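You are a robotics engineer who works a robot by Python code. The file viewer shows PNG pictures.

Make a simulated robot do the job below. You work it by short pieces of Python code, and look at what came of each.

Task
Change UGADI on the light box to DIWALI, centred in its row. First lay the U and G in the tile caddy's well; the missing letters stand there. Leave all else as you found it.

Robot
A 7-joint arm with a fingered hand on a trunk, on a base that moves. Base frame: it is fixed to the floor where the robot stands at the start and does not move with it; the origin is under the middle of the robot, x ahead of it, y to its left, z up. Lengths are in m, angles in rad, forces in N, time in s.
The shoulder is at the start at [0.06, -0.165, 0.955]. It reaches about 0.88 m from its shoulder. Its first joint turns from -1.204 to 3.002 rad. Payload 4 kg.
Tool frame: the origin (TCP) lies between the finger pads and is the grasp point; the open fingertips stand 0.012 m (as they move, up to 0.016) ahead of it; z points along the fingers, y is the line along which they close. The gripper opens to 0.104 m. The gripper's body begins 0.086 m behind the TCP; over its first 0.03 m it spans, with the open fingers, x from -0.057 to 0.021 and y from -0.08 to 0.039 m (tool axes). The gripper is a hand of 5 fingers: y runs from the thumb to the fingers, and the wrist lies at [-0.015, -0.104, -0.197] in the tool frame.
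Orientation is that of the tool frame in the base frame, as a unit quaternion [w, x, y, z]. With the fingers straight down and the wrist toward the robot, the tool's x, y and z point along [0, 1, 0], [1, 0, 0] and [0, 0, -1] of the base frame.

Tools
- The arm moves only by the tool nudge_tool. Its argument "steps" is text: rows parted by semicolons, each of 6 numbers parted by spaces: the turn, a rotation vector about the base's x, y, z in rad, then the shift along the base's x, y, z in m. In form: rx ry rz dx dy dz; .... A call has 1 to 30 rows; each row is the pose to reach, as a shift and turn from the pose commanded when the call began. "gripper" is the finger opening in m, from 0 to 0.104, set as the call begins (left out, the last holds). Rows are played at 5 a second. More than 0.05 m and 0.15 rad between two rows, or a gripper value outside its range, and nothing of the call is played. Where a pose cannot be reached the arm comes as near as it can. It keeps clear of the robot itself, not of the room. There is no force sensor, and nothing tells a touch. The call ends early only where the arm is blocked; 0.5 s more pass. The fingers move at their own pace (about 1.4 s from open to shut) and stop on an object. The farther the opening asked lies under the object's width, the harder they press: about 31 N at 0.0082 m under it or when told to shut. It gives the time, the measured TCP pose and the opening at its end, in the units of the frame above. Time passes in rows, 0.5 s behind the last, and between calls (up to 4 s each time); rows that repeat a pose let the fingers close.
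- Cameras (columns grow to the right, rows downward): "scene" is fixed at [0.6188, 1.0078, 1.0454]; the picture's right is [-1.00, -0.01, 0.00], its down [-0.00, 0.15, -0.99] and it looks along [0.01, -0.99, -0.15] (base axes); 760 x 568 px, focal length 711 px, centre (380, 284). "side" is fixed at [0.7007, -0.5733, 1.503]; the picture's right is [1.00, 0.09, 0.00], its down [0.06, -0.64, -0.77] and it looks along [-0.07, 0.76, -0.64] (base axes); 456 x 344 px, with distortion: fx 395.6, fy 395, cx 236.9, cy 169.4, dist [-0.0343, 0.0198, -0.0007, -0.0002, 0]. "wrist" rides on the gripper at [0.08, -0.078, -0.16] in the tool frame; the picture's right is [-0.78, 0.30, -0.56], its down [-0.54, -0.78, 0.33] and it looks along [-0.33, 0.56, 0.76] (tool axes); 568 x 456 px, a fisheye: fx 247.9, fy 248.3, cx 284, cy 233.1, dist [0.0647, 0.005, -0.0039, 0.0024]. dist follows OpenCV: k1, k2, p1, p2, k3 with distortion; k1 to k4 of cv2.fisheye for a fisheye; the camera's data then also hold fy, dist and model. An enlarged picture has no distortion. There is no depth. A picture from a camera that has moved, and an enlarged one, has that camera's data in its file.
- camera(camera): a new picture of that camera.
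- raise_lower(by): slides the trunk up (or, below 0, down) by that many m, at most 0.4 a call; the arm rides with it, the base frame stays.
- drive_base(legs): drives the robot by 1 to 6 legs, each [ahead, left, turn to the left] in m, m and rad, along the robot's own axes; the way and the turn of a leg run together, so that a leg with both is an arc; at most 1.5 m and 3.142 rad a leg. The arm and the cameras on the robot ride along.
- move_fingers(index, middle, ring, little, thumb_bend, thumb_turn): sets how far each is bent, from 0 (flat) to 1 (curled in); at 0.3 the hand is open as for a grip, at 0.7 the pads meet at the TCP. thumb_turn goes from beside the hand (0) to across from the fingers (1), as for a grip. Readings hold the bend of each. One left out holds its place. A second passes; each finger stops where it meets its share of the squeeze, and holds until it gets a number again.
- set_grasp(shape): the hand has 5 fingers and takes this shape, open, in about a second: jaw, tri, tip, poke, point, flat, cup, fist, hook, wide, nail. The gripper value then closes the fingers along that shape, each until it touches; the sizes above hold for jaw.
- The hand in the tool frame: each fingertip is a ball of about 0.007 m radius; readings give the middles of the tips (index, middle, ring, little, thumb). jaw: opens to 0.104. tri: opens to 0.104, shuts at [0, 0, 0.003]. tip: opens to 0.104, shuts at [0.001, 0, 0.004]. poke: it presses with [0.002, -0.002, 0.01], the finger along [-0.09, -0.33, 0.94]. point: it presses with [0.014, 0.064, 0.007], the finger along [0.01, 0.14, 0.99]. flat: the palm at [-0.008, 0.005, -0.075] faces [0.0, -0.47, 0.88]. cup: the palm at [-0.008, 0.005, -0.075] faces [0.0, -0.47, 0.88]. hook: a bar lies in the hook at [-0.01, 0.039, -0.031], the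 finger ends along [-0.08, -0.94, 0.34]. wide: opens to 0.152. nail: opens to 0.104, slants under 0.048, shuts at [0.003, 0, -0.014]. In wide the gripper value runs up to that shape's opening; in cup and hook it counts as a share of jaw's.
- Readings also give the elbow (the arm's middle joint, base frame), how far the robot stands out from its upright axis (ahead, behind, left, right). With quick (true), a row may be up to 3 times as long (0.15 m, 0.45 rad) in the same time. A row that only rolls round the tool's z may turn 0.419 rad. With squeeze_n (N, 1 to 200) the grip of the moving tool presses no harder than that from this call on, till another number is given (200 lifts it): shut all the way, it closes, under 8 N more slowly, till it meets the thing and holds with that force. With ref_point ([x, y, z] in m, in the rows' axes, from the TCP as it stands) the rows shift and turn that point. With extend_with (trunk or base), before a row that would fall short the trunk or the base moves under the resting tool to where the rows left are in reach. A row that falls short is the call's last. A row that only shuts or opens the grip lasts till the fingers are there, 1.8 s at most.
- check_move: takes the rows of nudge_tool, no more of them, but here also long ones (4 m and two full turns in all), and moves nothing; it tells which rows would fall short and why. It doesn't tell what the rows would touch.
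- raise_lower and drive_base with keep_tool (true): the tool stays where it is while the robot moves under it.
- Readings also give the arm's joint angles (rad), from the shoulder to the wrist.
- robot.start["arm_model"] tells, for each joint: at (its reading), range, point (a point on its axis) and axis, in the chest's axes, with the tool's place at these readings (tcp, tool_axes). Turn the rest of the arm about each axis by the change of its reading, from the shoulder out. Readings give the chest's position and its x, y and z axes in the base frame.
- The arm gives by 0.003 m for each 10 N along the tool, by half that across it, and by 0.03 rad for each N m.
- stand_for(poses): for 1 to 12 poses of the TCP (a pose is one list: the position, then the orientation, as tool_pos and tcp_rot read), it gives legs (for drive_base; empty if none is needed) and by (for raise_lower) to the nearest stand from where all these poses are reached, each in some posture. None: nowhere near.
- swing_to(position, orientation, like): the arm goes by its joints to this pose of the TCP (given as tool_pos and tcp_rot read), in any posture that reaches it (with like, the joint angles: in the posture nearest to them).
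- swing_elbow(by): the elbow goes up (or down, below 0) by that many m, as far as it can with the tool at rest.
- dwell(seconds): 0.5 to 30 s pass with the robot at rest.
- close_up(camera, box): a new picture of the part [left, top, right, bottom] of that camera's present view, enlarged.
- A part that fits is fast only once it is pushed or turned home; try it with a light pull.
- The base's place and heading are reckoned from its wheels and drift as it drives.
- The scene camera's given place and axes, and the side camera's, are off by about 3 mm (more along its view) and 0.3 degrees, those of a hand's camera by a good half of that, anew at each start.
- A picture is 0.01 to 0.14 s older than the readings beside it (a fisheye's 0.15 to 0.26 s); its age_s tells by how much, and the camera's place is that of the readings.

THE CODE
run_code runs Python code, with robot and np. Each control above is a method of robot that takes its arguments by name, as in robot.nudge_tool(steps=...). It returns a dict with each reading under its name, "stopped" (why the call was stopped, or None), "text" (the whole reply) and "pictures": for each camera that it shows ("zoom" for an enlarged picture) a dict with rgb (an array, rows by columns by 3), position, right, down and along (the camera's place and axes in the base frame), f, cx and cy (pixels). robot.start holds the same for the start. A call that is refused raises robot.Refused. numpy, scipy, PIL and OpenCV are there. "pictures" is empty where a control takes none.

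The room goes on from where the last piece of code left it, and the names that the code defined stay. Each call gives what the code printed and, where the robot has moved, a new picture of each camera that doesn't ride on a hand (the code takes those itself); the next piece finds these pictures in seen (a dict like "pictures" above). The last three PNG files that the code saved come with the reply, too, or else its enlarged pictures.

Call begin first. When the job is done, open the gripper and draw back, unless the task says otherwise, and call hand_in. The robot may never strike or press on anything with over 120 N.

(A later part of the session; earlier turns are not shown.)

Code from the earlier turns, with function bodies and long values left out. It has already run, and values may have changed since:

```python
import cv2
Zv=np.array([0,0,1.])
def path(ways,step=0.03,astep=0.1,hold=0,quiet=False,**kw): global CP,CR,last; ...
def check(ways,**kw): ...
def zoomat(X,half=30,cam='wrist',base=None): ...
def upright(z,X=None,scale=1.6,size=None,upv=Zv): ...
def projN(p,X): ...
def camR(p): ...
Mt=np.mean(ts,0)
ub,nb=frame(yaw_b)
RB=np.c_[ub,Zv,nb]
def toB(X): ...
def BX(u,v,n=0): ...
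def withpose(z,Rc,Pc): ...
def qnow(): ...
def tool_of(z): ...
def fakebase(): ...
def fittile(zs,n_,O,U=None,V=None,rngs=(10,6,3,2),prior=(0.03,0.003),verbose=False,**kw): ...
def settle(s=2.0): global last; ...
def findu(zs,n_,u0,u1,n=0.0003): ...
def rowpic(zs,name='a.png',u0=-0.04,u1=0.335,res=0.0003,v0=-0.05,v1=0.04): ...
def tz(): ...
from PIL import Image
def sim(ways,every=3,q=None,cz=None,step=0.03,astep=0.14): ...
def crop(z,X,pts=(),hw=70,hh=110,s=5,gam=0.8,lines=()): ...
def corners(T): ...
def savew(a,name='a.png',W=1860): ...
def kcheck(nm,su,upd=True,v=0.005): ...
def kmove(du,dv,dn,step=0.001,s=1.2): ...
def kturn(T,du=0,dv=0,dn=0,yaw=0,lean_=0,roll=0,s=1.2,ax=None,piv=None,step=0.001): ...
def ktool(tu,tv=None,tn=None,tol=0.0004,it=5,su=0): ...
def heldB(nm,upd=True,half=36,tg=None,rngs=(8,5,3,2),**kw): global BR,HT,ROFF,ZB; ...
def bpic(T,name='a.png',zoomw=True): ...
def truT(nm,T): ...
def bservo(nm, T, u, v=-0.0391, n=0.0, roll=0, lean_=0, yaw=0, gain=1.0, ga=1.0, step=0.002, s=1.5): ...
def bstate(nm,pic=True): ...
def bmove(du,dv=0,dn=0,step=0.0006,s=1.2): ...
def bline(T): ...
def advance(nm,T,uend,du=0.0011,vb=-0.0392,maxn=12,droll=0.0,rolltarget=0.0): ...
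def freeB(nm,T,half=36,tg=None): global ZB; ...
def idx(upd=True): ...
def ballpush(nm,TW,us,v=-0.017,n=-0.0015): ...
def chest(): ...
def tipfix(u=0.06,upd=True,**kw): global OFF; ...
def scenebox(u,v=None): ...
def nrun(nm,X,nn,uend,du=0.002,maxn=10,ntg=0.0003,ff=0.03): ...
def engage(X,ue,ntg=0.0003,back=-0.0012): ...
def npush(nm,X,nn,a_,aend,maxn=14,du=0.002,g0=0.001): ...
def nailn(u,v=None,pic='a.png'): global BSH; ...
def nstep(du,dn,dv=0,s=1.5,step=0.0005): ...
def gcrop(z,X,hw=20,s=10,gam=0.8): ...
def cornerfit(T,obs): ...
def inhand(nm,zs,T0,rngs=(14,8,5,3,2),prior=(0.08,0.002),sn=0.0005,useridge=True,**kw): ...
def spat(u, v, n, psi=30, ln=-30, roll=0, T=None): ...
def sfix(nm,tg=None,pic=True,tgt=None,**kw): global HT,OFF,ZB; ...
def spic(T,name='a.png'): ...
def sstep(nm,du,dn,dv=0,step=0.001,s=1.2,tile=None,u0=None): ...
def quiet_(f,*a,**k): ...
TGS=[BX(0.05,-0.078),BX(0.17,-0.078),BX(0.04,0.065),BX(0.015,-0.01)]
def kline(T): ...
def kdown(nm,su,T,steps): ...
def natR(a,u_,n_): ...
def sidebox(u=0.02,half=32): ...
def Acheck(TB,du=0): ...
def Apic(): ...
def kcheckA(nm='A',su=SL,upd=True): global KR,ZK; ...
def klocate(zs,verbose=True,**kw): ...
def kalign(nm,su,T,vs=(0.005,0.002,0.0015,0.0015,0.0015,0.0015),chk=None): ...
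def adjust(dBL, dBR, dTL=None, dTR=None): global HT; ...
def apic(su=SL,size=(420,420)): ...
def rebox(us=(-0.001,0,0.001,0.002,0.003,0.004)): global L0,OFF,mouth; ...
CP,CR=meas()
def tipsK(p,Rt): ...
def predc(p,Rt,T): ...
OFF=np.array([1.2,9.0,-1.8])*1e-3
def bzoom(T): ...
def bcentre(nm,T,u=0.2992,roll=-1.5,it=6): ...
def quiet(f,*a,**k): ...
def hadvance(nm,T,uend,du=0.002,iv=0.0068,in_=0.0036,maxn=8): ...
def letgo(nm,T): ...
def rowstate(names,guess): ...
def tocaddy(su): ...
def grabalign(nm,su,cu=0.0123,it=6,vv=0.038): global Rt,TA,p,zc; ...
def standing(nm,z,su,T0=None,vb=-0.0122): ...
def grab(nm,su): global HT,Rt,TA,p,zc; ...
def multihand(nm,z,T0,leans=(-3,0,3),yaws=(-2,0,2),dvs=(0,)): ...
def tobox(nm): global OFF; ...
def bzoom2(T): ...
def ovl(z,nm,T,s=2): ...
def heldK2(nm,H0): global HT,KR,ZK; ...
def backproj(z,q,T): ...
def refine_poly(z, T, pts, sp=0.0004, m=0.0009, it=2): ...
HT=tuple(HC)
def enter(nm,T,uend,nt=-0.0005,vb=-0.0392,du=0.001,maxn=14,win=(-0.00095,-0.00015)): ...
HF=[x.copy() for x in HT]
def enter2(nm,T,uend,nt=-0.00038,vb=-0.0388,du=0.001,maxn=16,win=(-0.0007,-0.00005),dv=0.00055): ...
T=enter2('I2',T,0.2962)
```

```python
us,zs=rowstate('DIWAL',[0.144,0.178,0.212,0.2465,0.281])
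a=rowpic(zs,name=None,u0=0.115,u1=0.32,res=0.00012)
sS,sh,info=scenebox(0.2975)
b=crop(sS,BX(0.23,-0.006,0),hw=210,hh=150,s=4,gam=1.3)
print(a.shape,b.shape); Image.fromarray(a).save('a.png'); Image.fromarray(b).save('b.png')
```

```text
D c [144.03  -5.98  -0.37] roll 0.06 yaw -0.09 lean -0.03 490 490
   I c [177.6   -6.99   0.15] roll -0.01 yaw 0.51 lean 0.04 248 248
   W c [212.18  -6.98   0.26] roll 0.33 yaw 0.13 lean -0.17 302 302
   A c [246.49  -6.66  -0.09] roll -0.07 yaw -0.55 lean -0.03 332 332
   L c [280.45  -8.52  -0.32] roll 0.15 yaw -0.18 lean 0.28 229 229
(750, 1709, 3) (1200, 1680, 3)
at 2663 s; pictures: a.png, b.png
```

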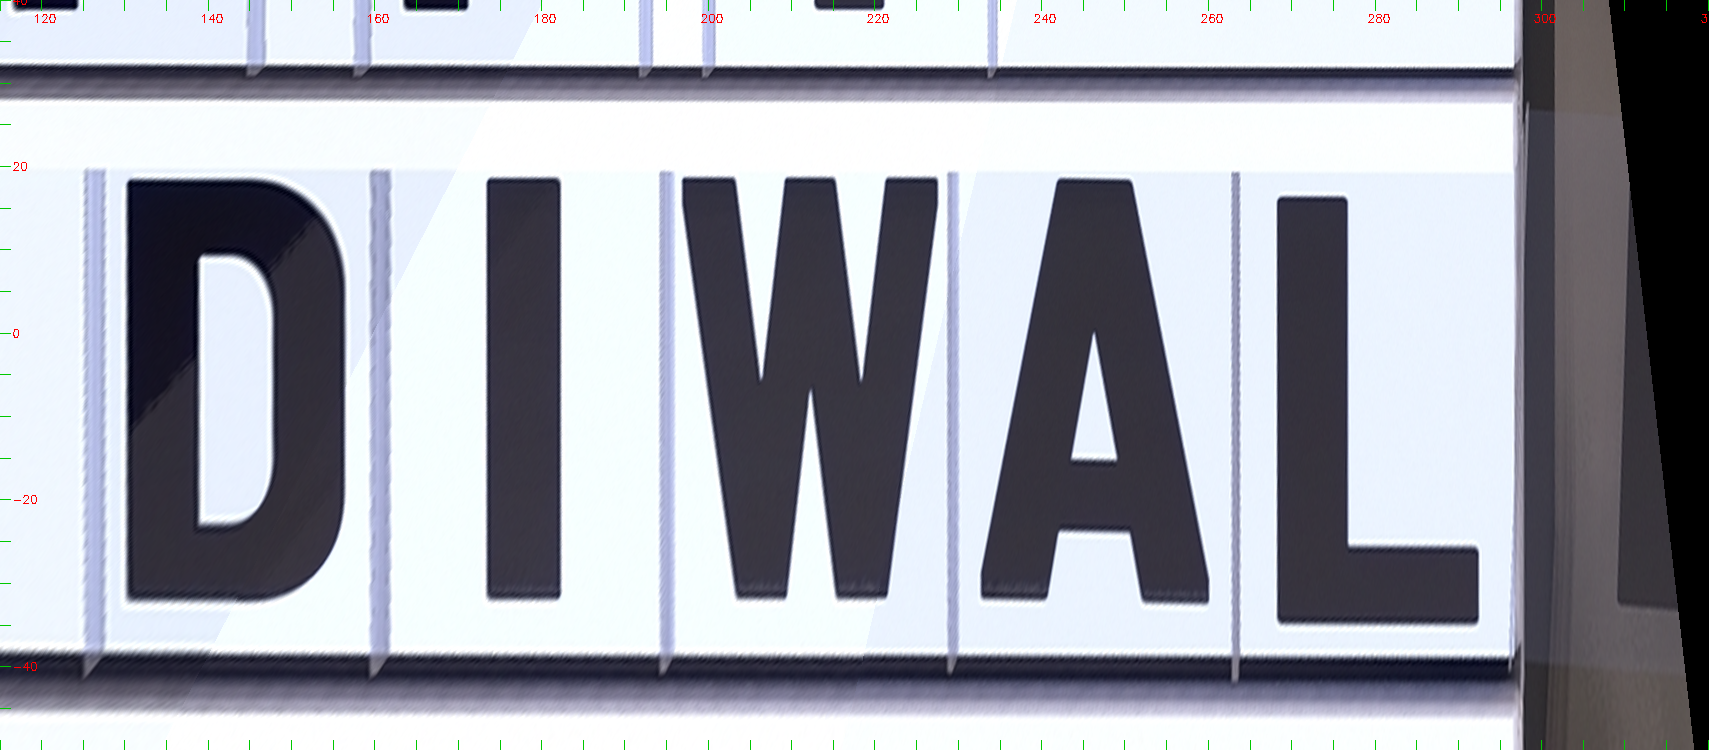

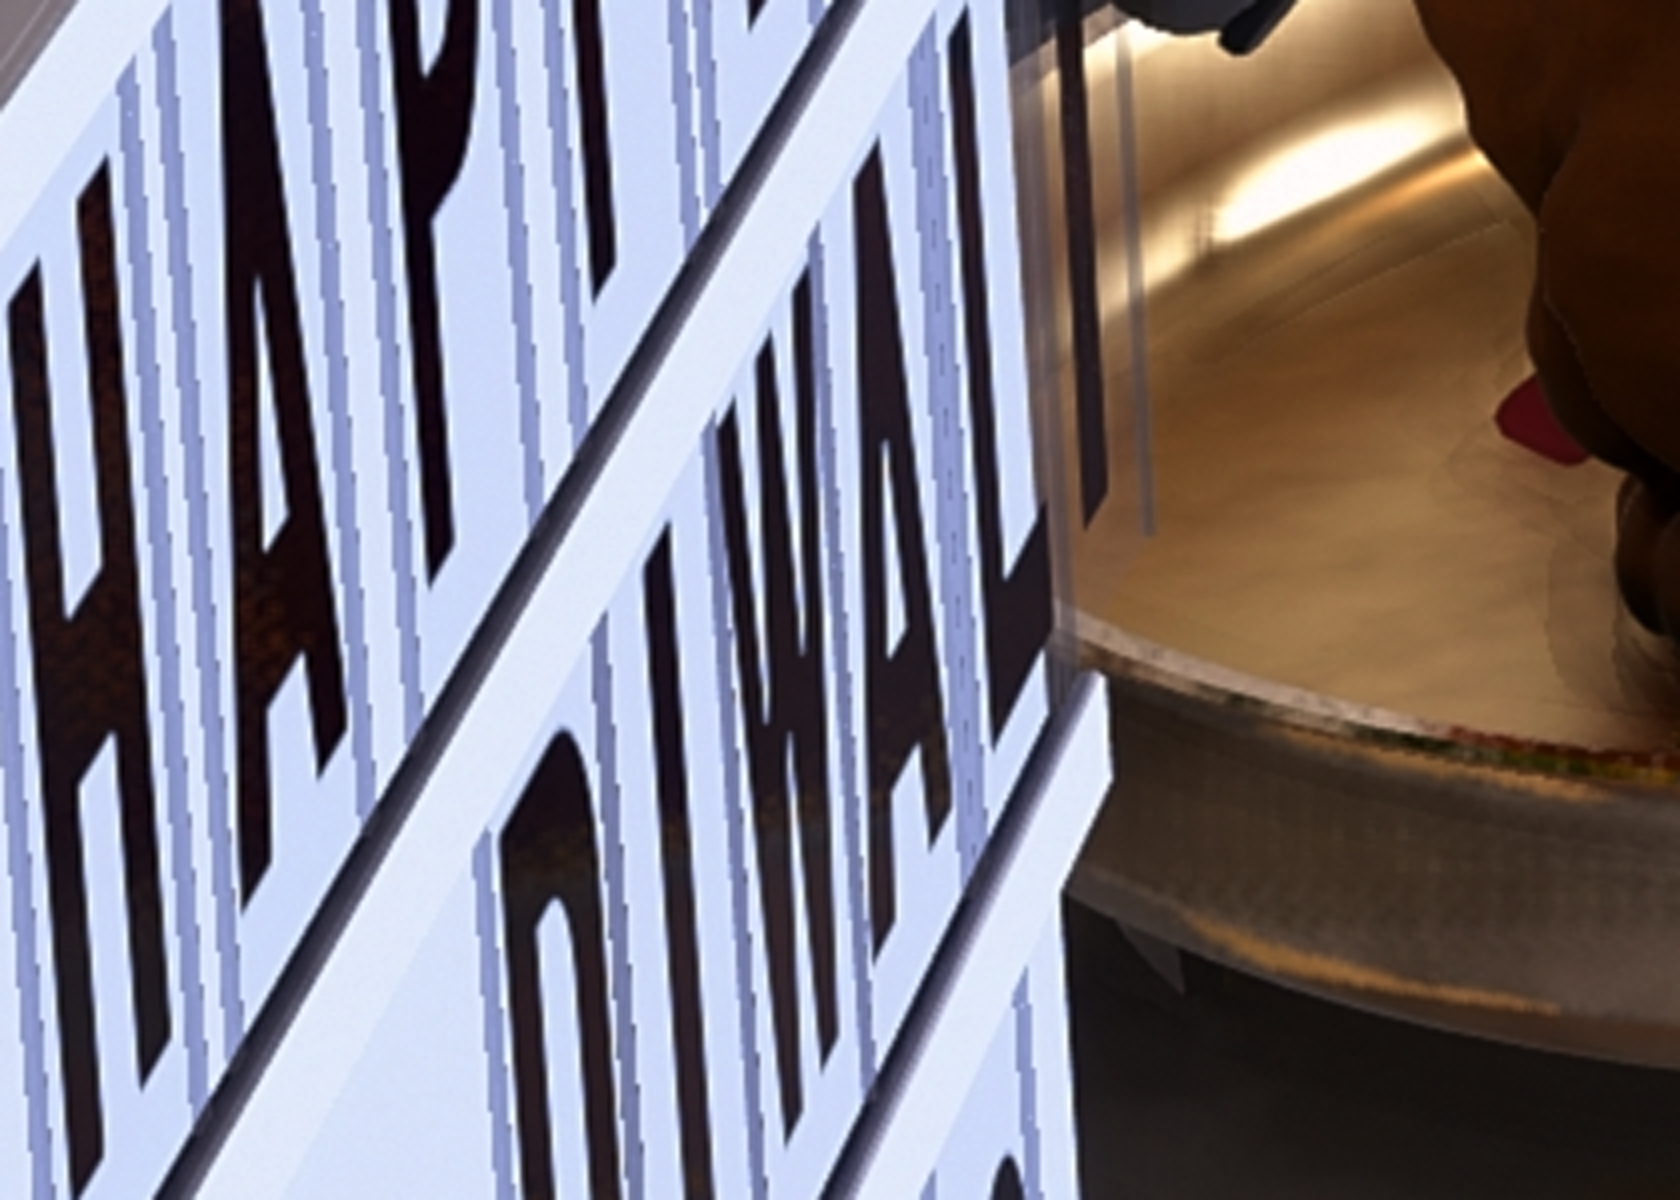

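```python
def lanes(zs,names,guess):
    # place along the row and depth in the groove, taking each tile to stand on the groove's floor
    out=[]
    for nm,u in zip(names,guess):
        u_,s_=findu(zs,nm,u-0.008,u+0.008); O,U_,V_,inf=fittile(zs,nm,BX(u_,-0.007,0.0),rngs=(6,3,2),prior=(0.02,0.0005))
        C=zs[0]['position']; r=[]
        for a in (-0.017,0,0.017):
            X=O+a*U_; dd=X-C; X=X+dd*((-0.0072-toB(X)[1])/dd[2]); r.append(toB(X))
        print('  %s u %.2f n %.2f (left %.2f right %.2f) roll %.2f %d/%d'%(nm,r[1][0]*1e3,r[1][2]*1e3,r[0][2]*1e3,r[2][2]*1e3,np.degrees(U_[2]),inf['n'],inf['of'])); out.append(r[1][0])
    return out
def rowz(us=(0.27,0.21,0.15,0.10)): return [withpose(zoomat(BX(u,-0.007,0)-OFF,half=48,base=fakebase()),camR(ZB[0]),ZB[0]['position']) for u in us]
lanes(zs,'DIWAL',us)
for k in range(2):
    bmove(0.0017,0,0,step=0.0005,s=1.2); T=quiet(bstate,'I2',pic=False); print(bline(T)); lanes(rowz(),'AL',us[3:])
bzoom(T)
```

```text
D u 142.95 n 0.18 (left 0.20 right 0.17) roll 0.06 490/490
  I u 177.45 n 0.25 (left 0.10 right 0.40) roll -0.01 248/248
  W u 212.06 n 0.36 (left 0.28 right 0.45) roll 0.33 302/302
  A u 246.31 n 0.15 (left 0.32 right -0.02) roll -0.07 332/332
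  L u 280.66 n -0.91 (left -0.88 right -0.94) roll 0.15 229/229
low [298.36 -39.45   0.65] top [299.96  26.53   0.65] roll -1.39 yaw -0.14 | hand [ 7.  -1.9 22.7] off [-8.7 -2.2  4. ]
  A u 246.27 n 0.17 (left 0.34 right 0.00) roll -0.08 334/334
  L u 280.66 n -0.90 (left -0.87 right -0.93) roll 0.15 229/229
low [299.11 -39.41   0.35] top [300.71  26.57   0.35] roll -1.39 yaw -0.13 | hand [ 7.  -1.9 22.7] off [-9.7 -2.2  3.7]
  A u 246.29 n 0.16 (left 0.33 right -0.01) roll -0.07 337/337
  L u 280.63 n -0.89 (left -0.86 right -0.92) roll 0.14 229/229
scene shift [ 1.7  -0.5  -0.11] 989 989
at 2668 s; pictures: scene, side, a.png
```

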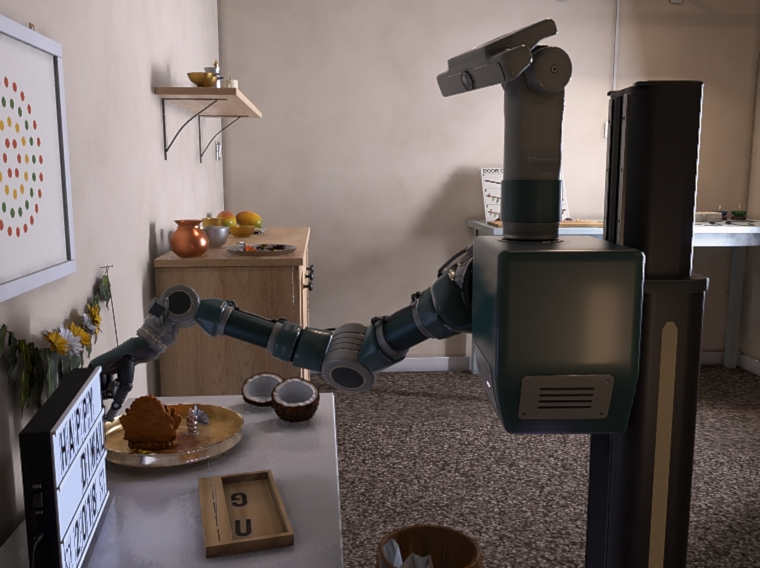

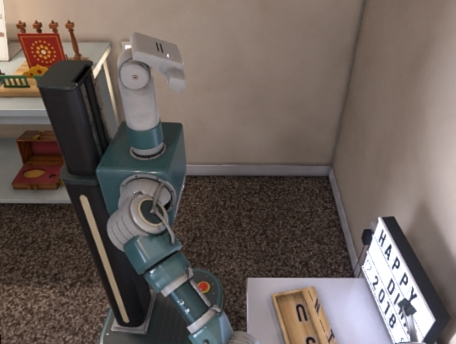

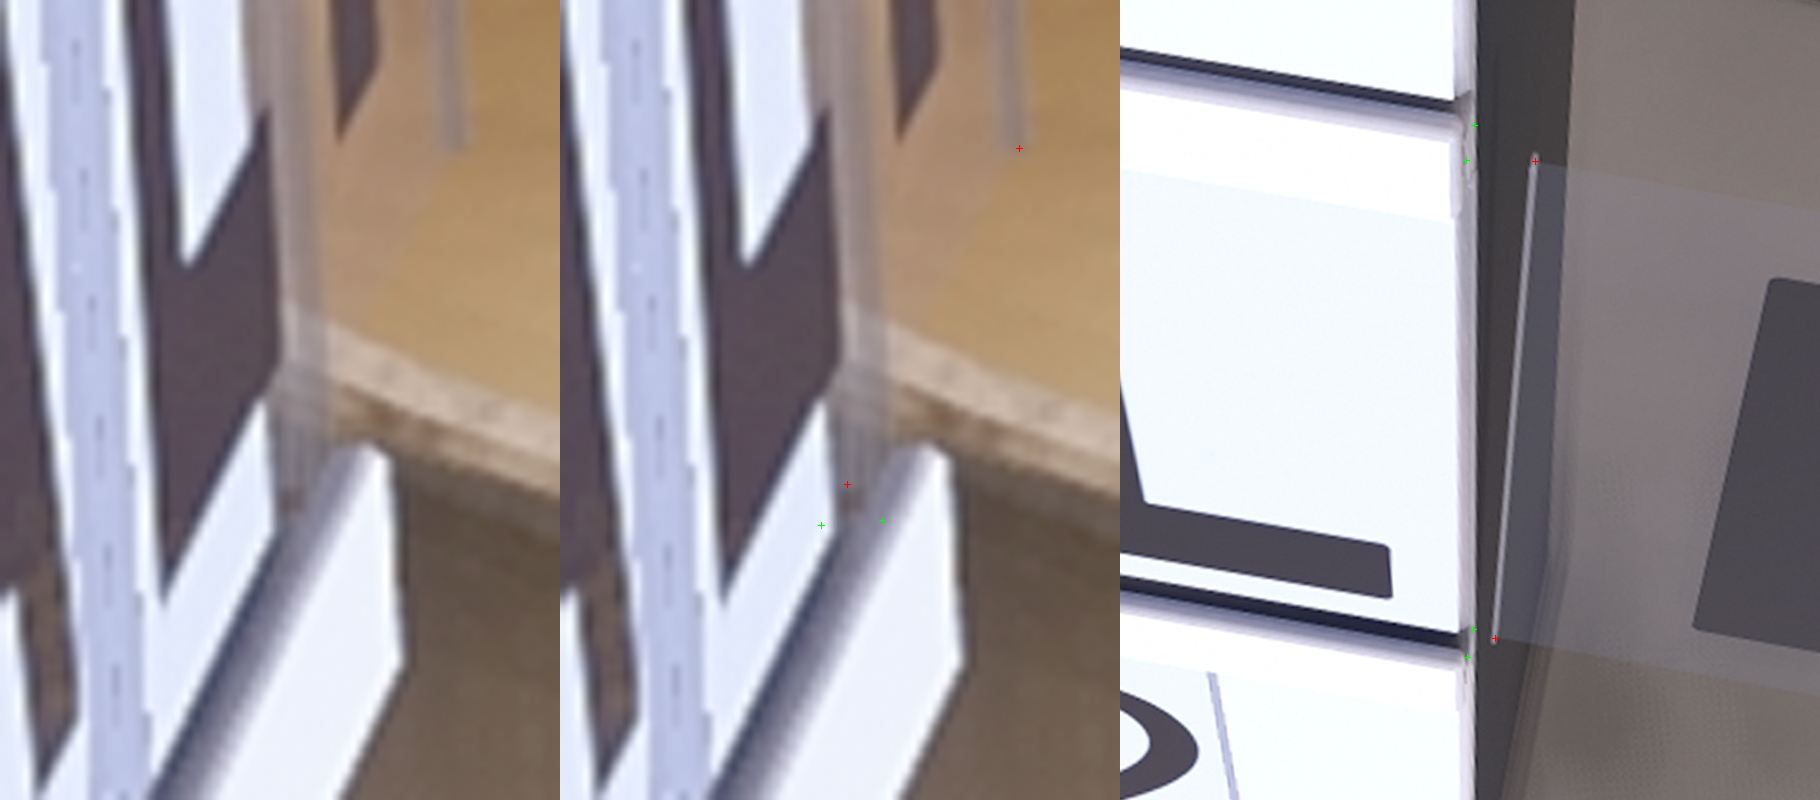

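```python
print([ (toB(x).round(3)) for x in TGS] if 'TGS' in globals() else None); print(qnow())
```

```text
[array([ 0.047, -0.078, -0.002]), array([ 0.167, -0.078, -0.001]), array([ 0.037,  0.065, -0.002]), array([ 0.012, -0.01 , -0.002])]
[ 0.838  0.632 -0.293  1.152  1.084 -1.203  0.054]
at 2668 s; pictures: none, as the robot has not moved
```

```python
p1=CP+0.008*ub; p2=p1-0.045*nb+0.01*Zv
ps,Rs=spat(0.275,-0.015,-0.03)
ways=[(p1,CR),(p2,CR),(ps,Rs)]; r=sim(ways,every=2); print(check(ways)); print(toB(ps+OFF),toB(ps+OFF+Rs@Mt))
for u in (0.30,0.25,0.21):
    pp,RR=spat(u,-0.015,0); print(u,check([(p1,CR),(p2,CR),(ps,Rs),(pp,RR)])[:40])
```

```text
0 [ 0.85  0.64 -0.29  1.12  1.1  -1.2   0.02] el [ 0.67 -0.24  0.72] wr [ 0.98 -0.26  0.8 ]
2 [ 0.71  0.73 -0.23  1.34  1.14 -1.24  0.11] el [ 0.63 -0.26  0.71] wr [ 0.93 -0.27  0.81]
4 [ 0.49  0.76 -0.16  1.63  0.92 -1.04  0.38] el [ 0.58 -0.27  0.68] wr [ 0.88 -0.23  0.8 ]
6 [ 0.31  0.68 -0.09  1.85  0.54 -0.92  0.66] el [ 0.55 -0.25  0.64] wr [ 0.83 -0.19  0.77]
8 [ 0.18  0.49 -0.04  1.98  0.1  -0.86  0.83] el [ 0.52 -0.2   0.6 ] wr [ 0.8  -0.14  0.74]
every row is in reach
fingertips at the last pose, as now bent (base frame): [[1.015, -0.125, 0.656], [0.97, -0.142, 0.689], [0.96, -0.157, 0.688], [0.953, -0.167, 0.687], [1.005, -0.122, 0.649]]
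[ 0.2894  0.0288 -0.0693] [ 0.1878  0.136  -0.1962]
0.3 every row is in reach
fingertips at the 
0.25 every row is in reach
fingertips at the 
0.21 every row is in reach
fingertips at the
at 2668 s; pictures: scene, side
```

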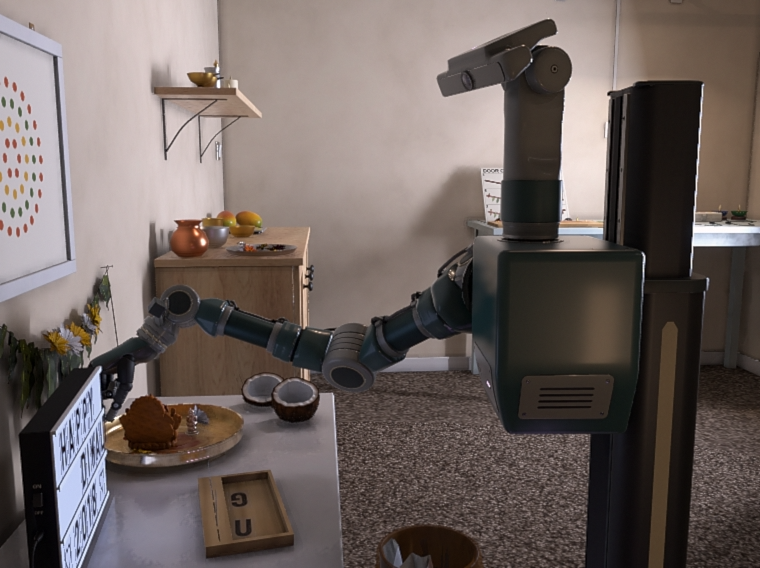

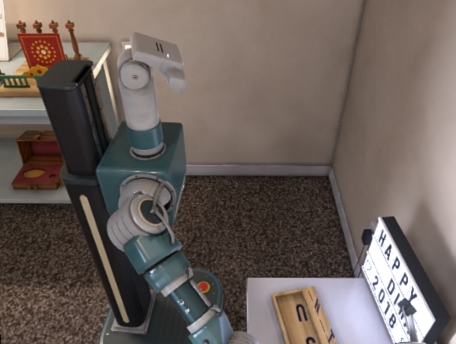

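```python
path([(p1,CR)],step=0.002,quiet=True); path([(p2,CR),(ps,Rs)],step=0.006,astep=0.035); settle(1.2)
TGS=[BX(0.25,-0.078),BX(0.15,-0.078),BX(0.20,0.065),BX(0.10,0.065)]
H0=[x.copy() for x in HT]; T,c=sfix('I2'); print(); H0=[x.copy() for x in HT]
lanes(rowz(),'DIWAL',[0.143,0.1775,0.212,0.246,0.2806]); spic(T)
```

```text
at [ 1.0082 -0.1242  0.6555] err mm [-0.6  3.  -0.5] rot [-0.002  0.004 -0.001] gap 0.0 q [0.183, 0.447, -0.014, 1.983, 0.106, -0.869, 0.777] chest z 0.888
fit n 1363/1554 rms 0.32 [ 0.06  4.75 -3.    1.45  0.47 -0.36] sd [0.06 0.11 0.19 0.01 0.   0.01]
corner [273.4  -14.97 -31.61] yield [-0.12  0.19 -0.45] off [-10.8  -2.3   2.7] 129 130 
  D u 143.11 n 0.47 (left 0.39 right 0.56) roll 0.21 400/400
  I u 177.62 n 0.57 (left 0.50 right 0.65) roll -0.03 242/242
  W u 212.39 n 0.99 (left 0.72 right 1.27) roll 0.57 241/259
  A u 246.64 n 0.74 (left 0.84 right 0.64) roll 0.02 364/364
  L u 281.20 n -0.21 (left -0.22 right -0.19) roll -0.21 228/228
at 2676 s; pictures: scene, side, a.png
```

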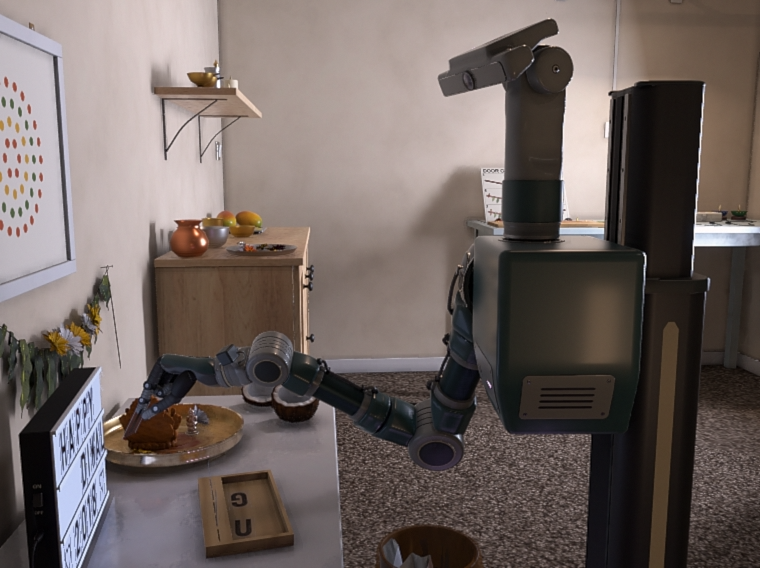

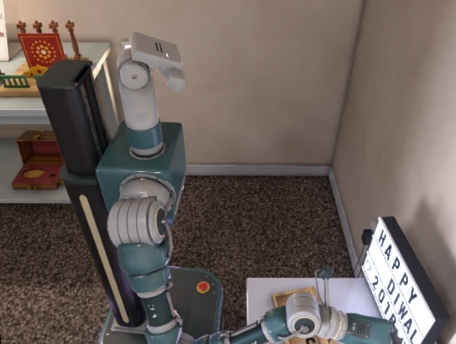

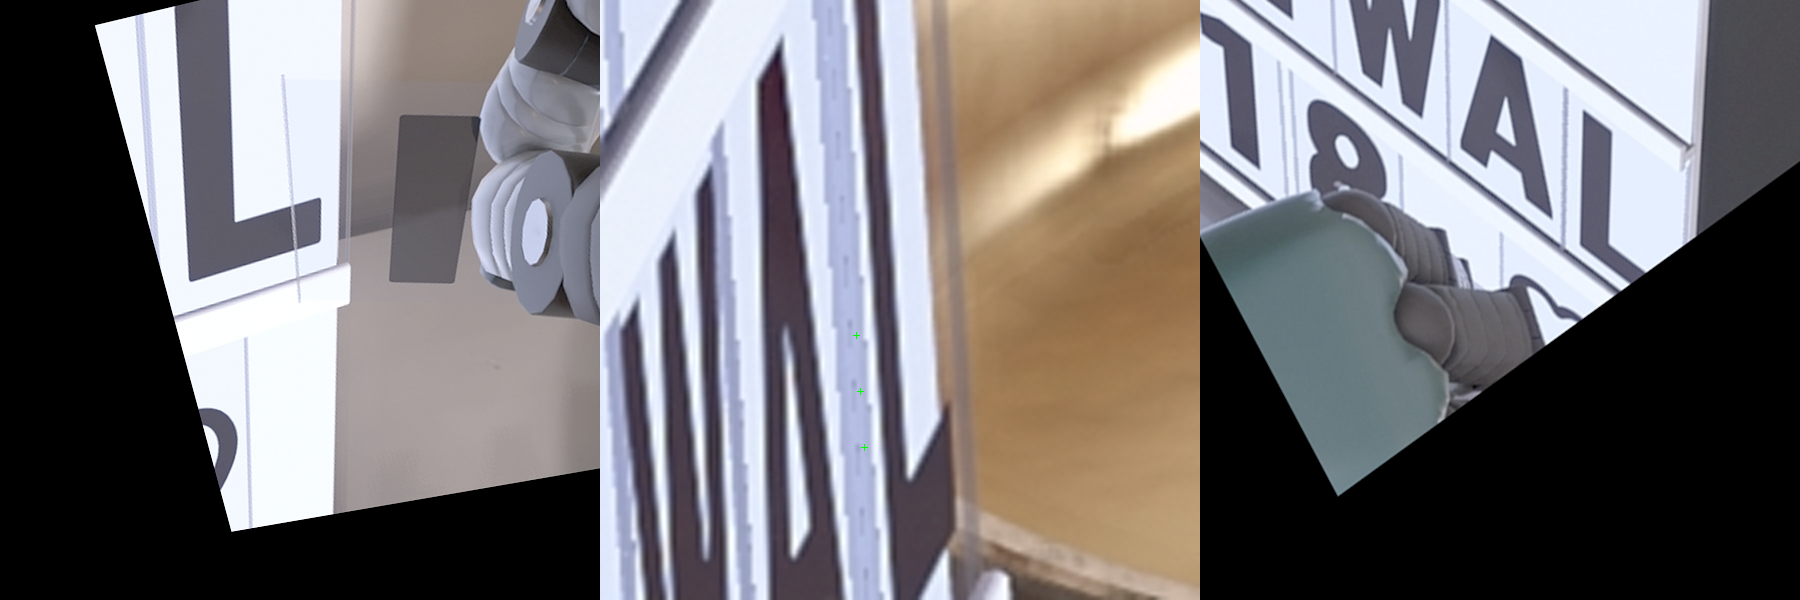

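```python
def spic2(T,name='a.png'):
    cs=corners(T); c=toB(cs[0]); s,sh,info=scenebox(c[0],-0.0)
    a=crop(s,BX(c[0],c[1]+0.004,-0.002),[cs,[BX(c[0],c[1]+a,0.001) for a in (-0.004,0,0.004)]],hw=65,hh=50,s=8,gam=1.1)
    z=withpose(zoomat(BX(c[0],c[1]+0.008,0)-OFF,half=34,base=fakebase()),camR(ZB[0]),ZB[0]['position'])
    v=upright(z,BX(c[0],c[1]+0.008,0),scale=1.6,size=(800,800)); b=np.asarray(v['rgb']).astype(np.uint8).copy()
    for q in projN(v,np.array(cs)): cv2.drawMarker(b,(int(round(q[0])),int(round(q[1]))),(255,0,0),cv2.MARKER_CROSS,7,1)
    savew(np.hstack([a,b]),name); vd=(BX(c[0],0,0)-s['position'])@RB; return sh[2]-sh[0]*vd[2]/vd[0]
def sst(nm,du,dn,dv=0,step=0.001,s=1.2,names='AL',guess=None):
    global US
    bmove(du,dv,dn,step=step,s=s); T,c=quiet(sfix,nm); p,Rt=tool_of(ZB[0]); dc=(Rt@(corners(HT)[0]-corners(H0)[0]))@RB
    bs=spic2(T); print('corner',(c*1e3).round(2),'yield',(dc*1e3).round(2),'off',(OFF@RB*1e3).round(1),'box %.2f'%(bs*1e3))
    if names: US=lanes(rowz([g for g in (guess or US)][::-1][:4]),names,guess or US)
    return T,c
US=[0.2463,0.2806]
T,c=sst('I2',0.275-c[0],-0.005-c[2],-0.016-c[1],step=0.003)
```

```text
corner [275.28 -15.9   -5.52] yield [ 0.06 -0.03  0.01] off [-10.6  -2.2   2.1] box -0.40
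  A u 246.68 n 0.37 (left 0.52 right 0.23) roll 0.01 332/332
  L u 281.22 n -0.65 (left -0.62 right -0.67) roll -0.23 450/450
at 2679 s; pictures: scene, side, a.png
```

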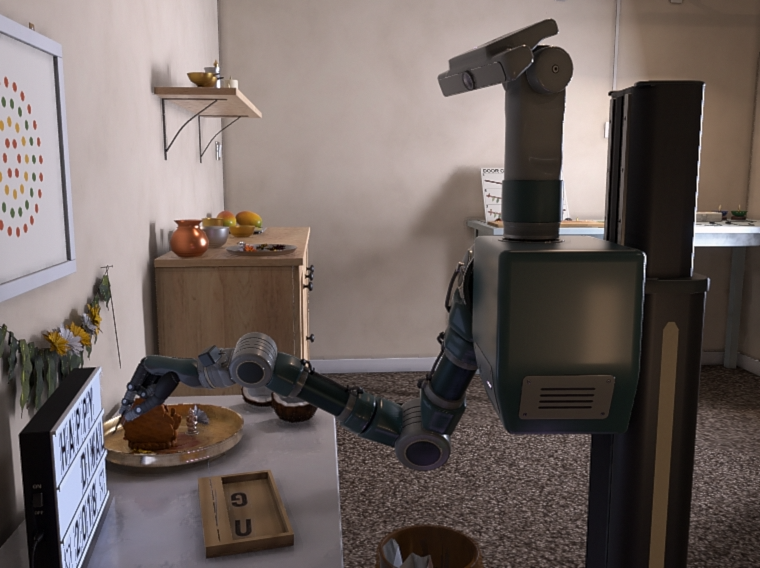

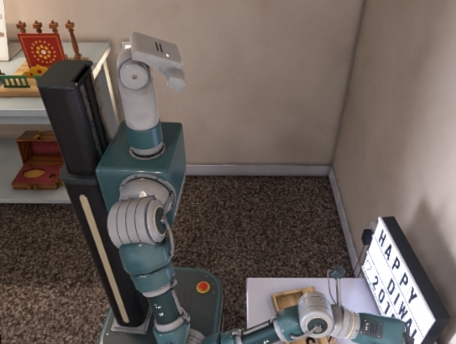

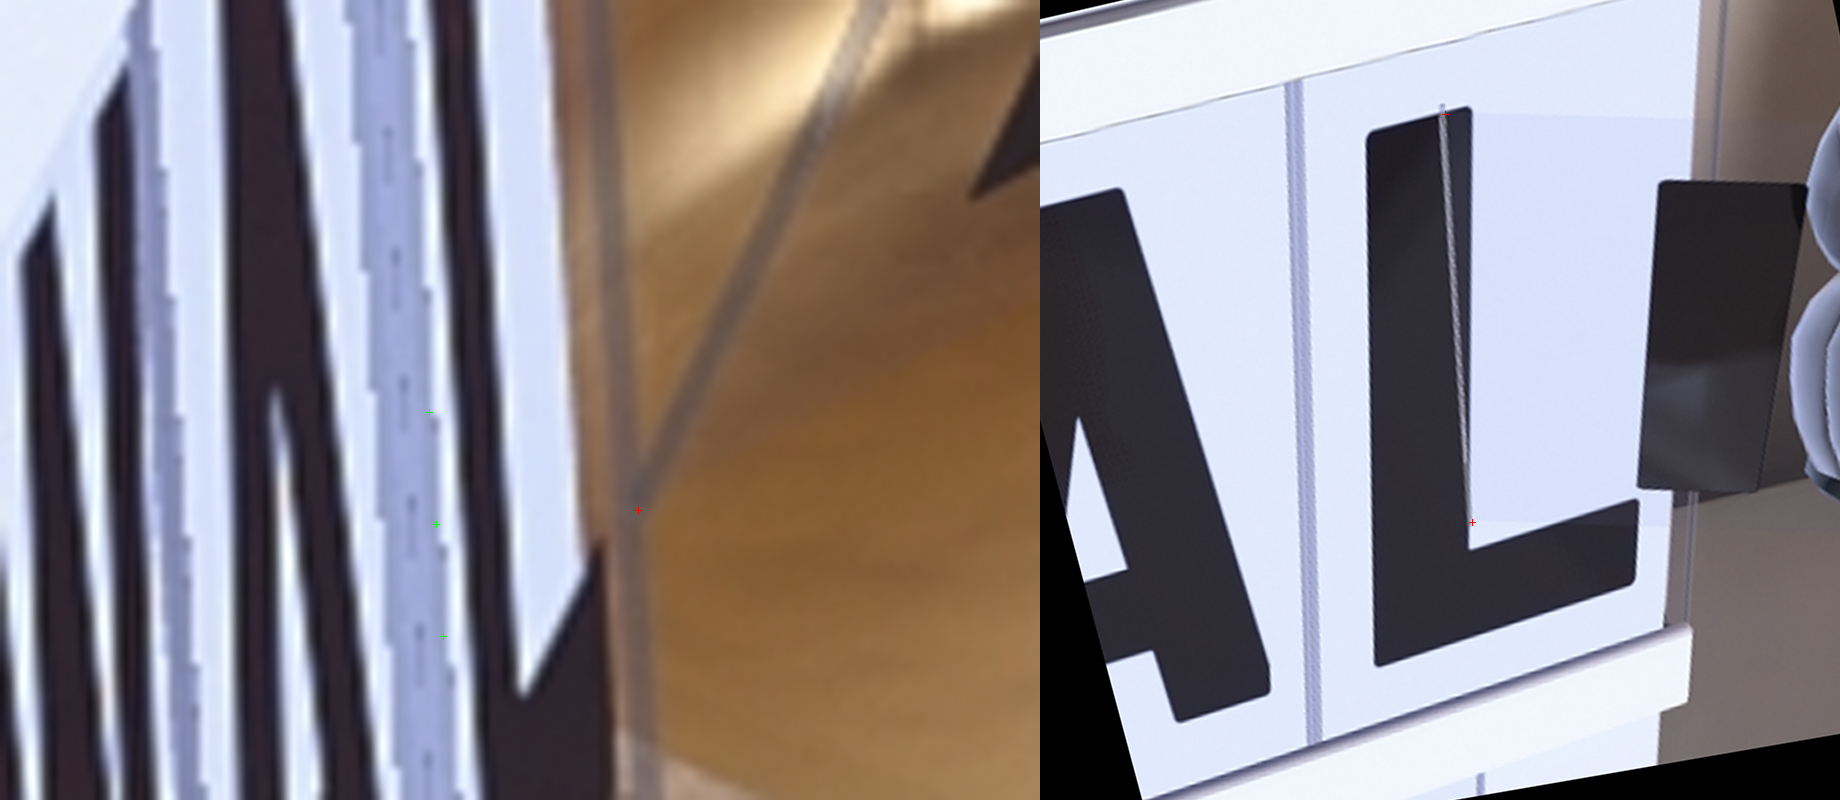

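```python
T,c=sst('I2',0,0.003)
for k in range(5):
    T,c=sst('I2',0,0.0008)
    p,Rt=tool_of(ZB[0]); dc=(Rt@(corners(HT)[0]-corners(H0)[0]))@RB
    if dc[2]<-0.0009 or c[2]>0.0002: break
```

```text
corner [276.08 -16.47  -1.81] yield [ 0.04 -0.04 -0.04] off [-9.8 -2.8  2.9] box -0.41
  A u 246.67 n 0.58 (left 0.63 right 0.52) roll 0.03 329/329
  L u 281.20 n -0.38 (left -0.38 right -0.38) roll -0.19 458/458
corner [276.15 -16.44  -1.97] yield [ 0.04 -0.02 -0.05] off [-9.7 -2.7  1.9] box -0.40
  A u 246.68 n 0.49 (left 0.64 right 0.34) roll 0.01 328/328
  L u 281.20 n -0.50 (left -0.49 right -0.52) roll -0.22 458/458
corner [276.67 -16.17  -0.56] yield [ 0.05 -0.05 -0.08] off [-9.2 -2.5  2.6] box -0.41
  A u 246.67 n 0.51 (left 0.63 right 0.40) roll 0.01 327/327
  L u 281.22 n 0.75 (left 0.76 right 0.75) roll -0.23 458/458
corner [276.45 -16.69  -0.65] yield [ 0.03 -0.73 -0.93] off [-9.4 -2.3  2.6] box -0.40
  A u 246.65 n 0.58 (left 0.69 right 0.46) roll 0.01 323/323
  L u 281.17 n 0.81 (left 0.81 right 0.81) roll -0.22 458/458
at 2687 s; pictures: scene, side, a.png
```

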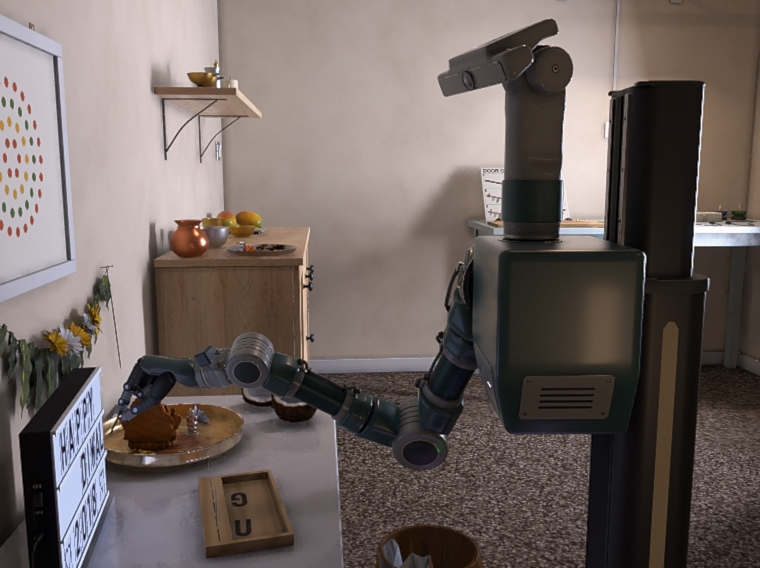

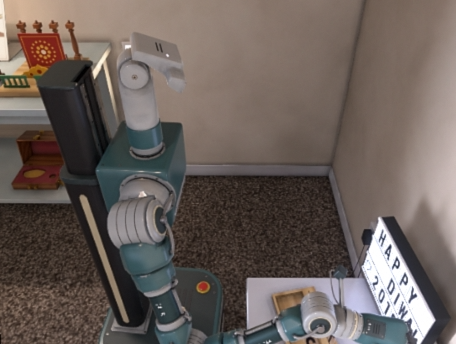

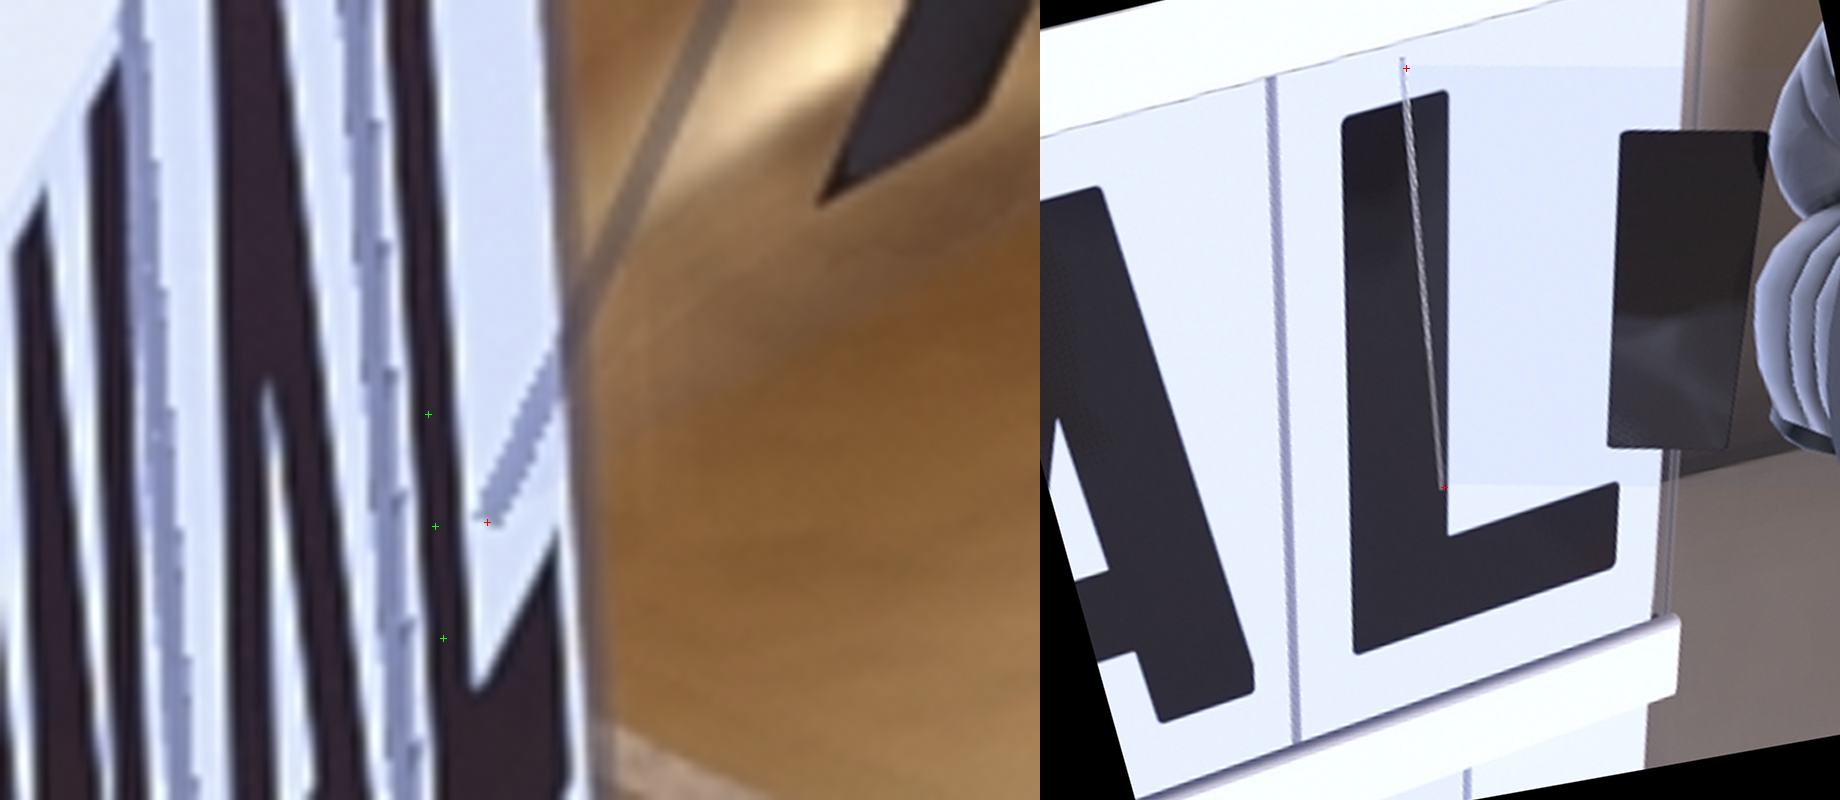

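```python
T,c=sst('I2',0,-0.004,names='')
T,c=sst('I2',0.303-c[0],0,-0.016-c[1],step=0.003,names='')
T,c=sst('I2',0.302-c[0],0.0001-c[2],names='')
T,c=sst('I2',0.3005-c[0],0.5*(0.0001-c[2]),names='AL')
```

```text
corner [276.04 -16.94  -4.69] yield [-0.52 -0.87 -0.9 ] off [-9.3 -2.4  2.5] box -0.40
corner [301.29 -17.96  -5.5 ] yield [-0.98 -1.4  -1.47] off [-10.6  -3.7   2.3] box -0.45
corner [302.31 -16.18   1.65] yield [-0.35 -0.66 -0.49] off [-10.9  -2.7   2.9] box -0.45
corner [301.36 -15.19   2.06] yield [ 0.03  0.01 -0.03] off [-10.3  -2.5   3.5] box -0.45
  A u 246.55 n 0.45 (left 0.59 right 0.31) roll -0.05 307/307
  L u 281.04 n 0.61 (left 0.63 right 0.60) roll -0.21 458/458
at 2697 s; pictures: scene, side, a.png
```

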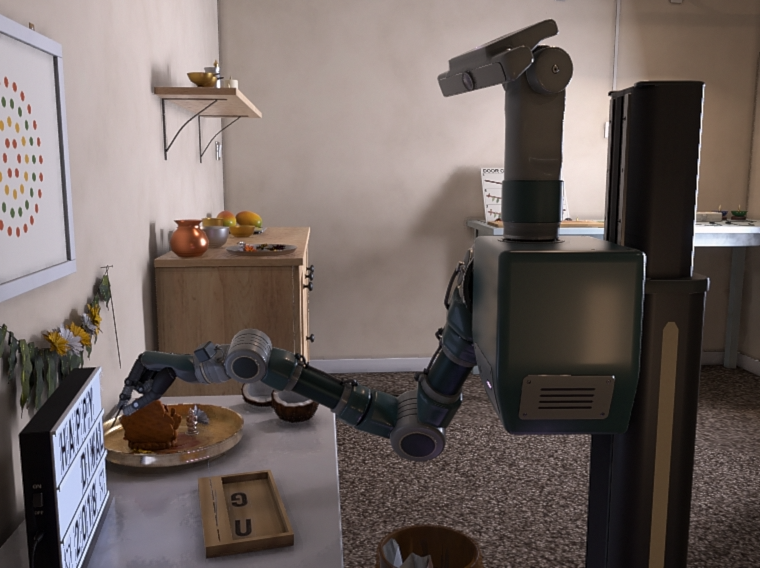

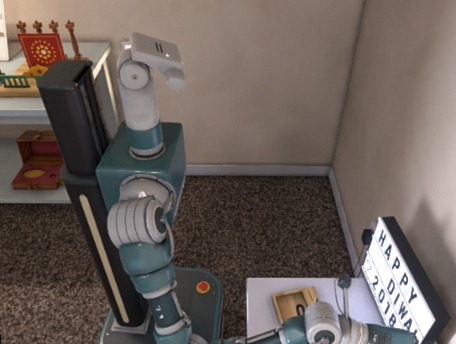

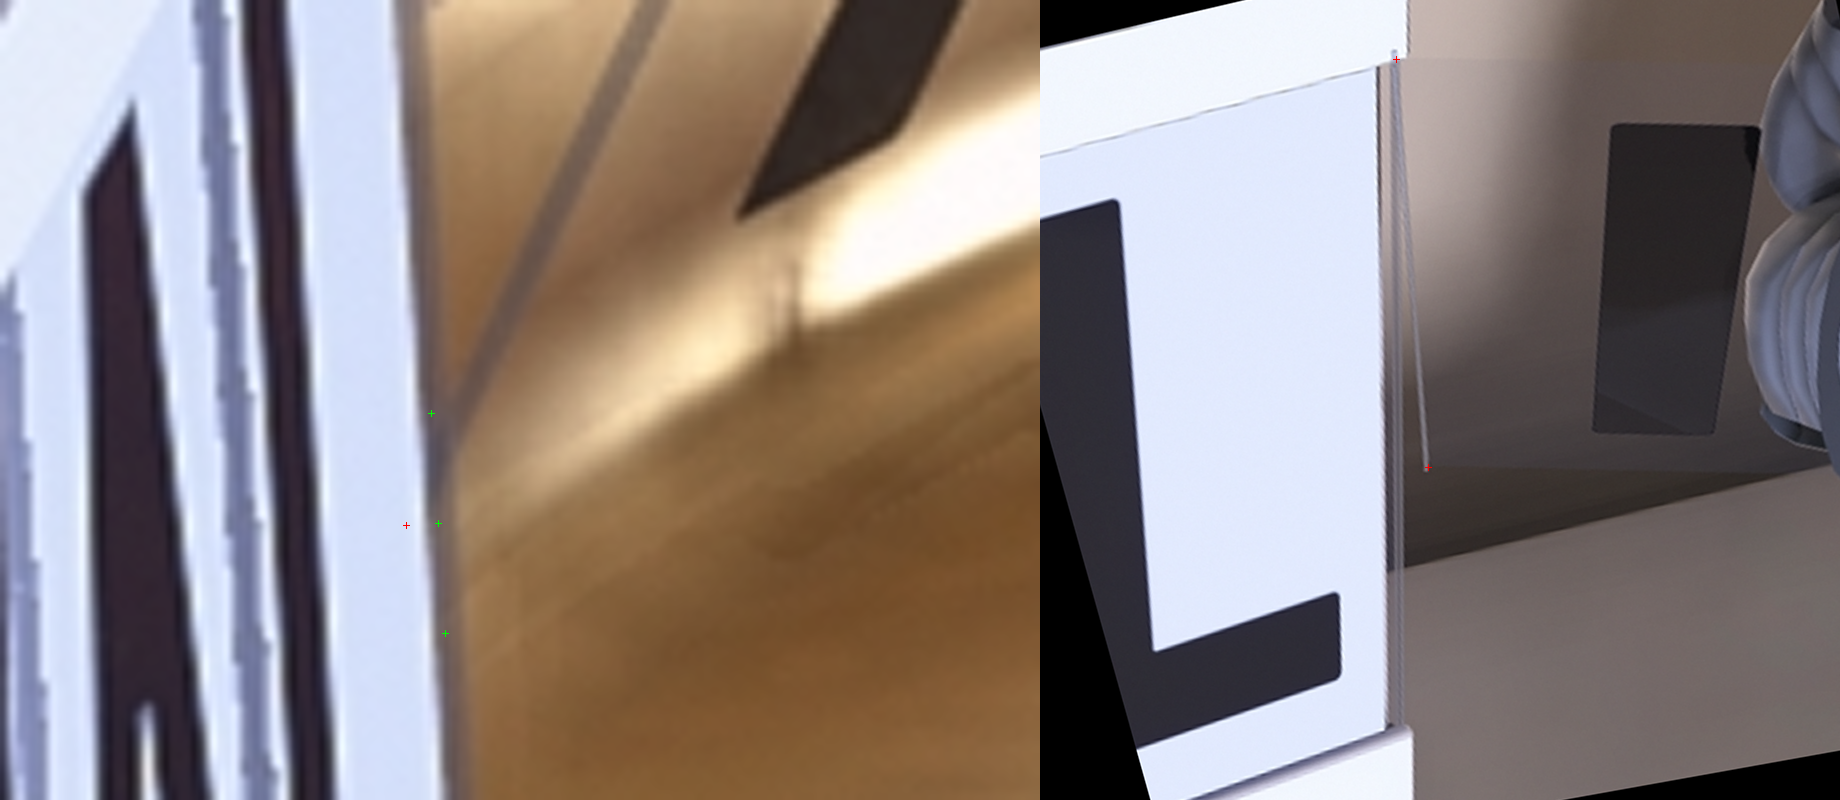

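```python
for k in range(4):
    if abs(c[2]-0.0002)<0.0003: break
    T,c=sst('I2',0.4*(0.3003-c[0]),0.65*(0.0002-c[2]),names='')
for k in range(4):
    T,c=sst('I2',-0.0012,np.clip(0.4*(0.0002-c[2]),-0.0004,0.0004),names='AL')
```

```text
corner [300.78 -14.89   0.83] yield [-0.05  0.12 -0.16] off [-10.4  -2.3   3.7] box -0.45
corner [300.71 -14.88   0.72] yield [-0.1   0.18 -0.24] off [-10.2  -2.3   4. ] box -0.45
corner [300.19 -14.68  -0.47] yield [-0.14  0.19 -0.28] off [-10.5  -2.2   3.2] box -0.45
corner [300.53 -14.98  -1.4 ] yield [-0.46 -0.26 -0.75] off [-9.9 -2.   2.3] box -0.45
corner [299.22 -15.37   0.13] yield [-0.1   0.17 -0.24] off [-10.4  -2.8   3. ] box -0.44
  A u 246.54 n 0.60 (left 0.71 right 0.49) roll -0.03 307/307
  L u 281.02 n 0.80 (left 0.80 right 0.80) roll -0.21 458/458
corner [299.07 -15.16   0.89] yield [-0.11  0.2  -0.26] off [-9.3 -2.6  3.7] box -0.44
  A u 246.53 n 0.62 (left 0.74 right 0.50) roll -0.02 314/314
  L u 281.03 n 0.83 (left 0.82 right 0.84) roll -0.20 458/458
corner [298.38 -16.24   0.03] yield [ 1.22 -0.46 -0.65] off [-10.2  -3.    3.5] box -0.44
  A u 246.52 n 0.64 (left 0.70 right 0.58) roll -0.01 309/309
  L u 281.01 n 0.88 (left 0.85 right 0.92) roll -0.16 458/458
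corner [298.12 -15.72  -0.63] yield [ 1.43 -0.49 -0.56] off [-9.5 -2.5  2.7] box -0.44
  A u 246.59 n 0.45 (left 0.57 right 0.33) roll -0.01 319/319
  L u 281.09 n 0.64 (left 0.65 right 0.63) roll -0.20 458/458
at 2711 s; pictures: scene, side, a.png
```

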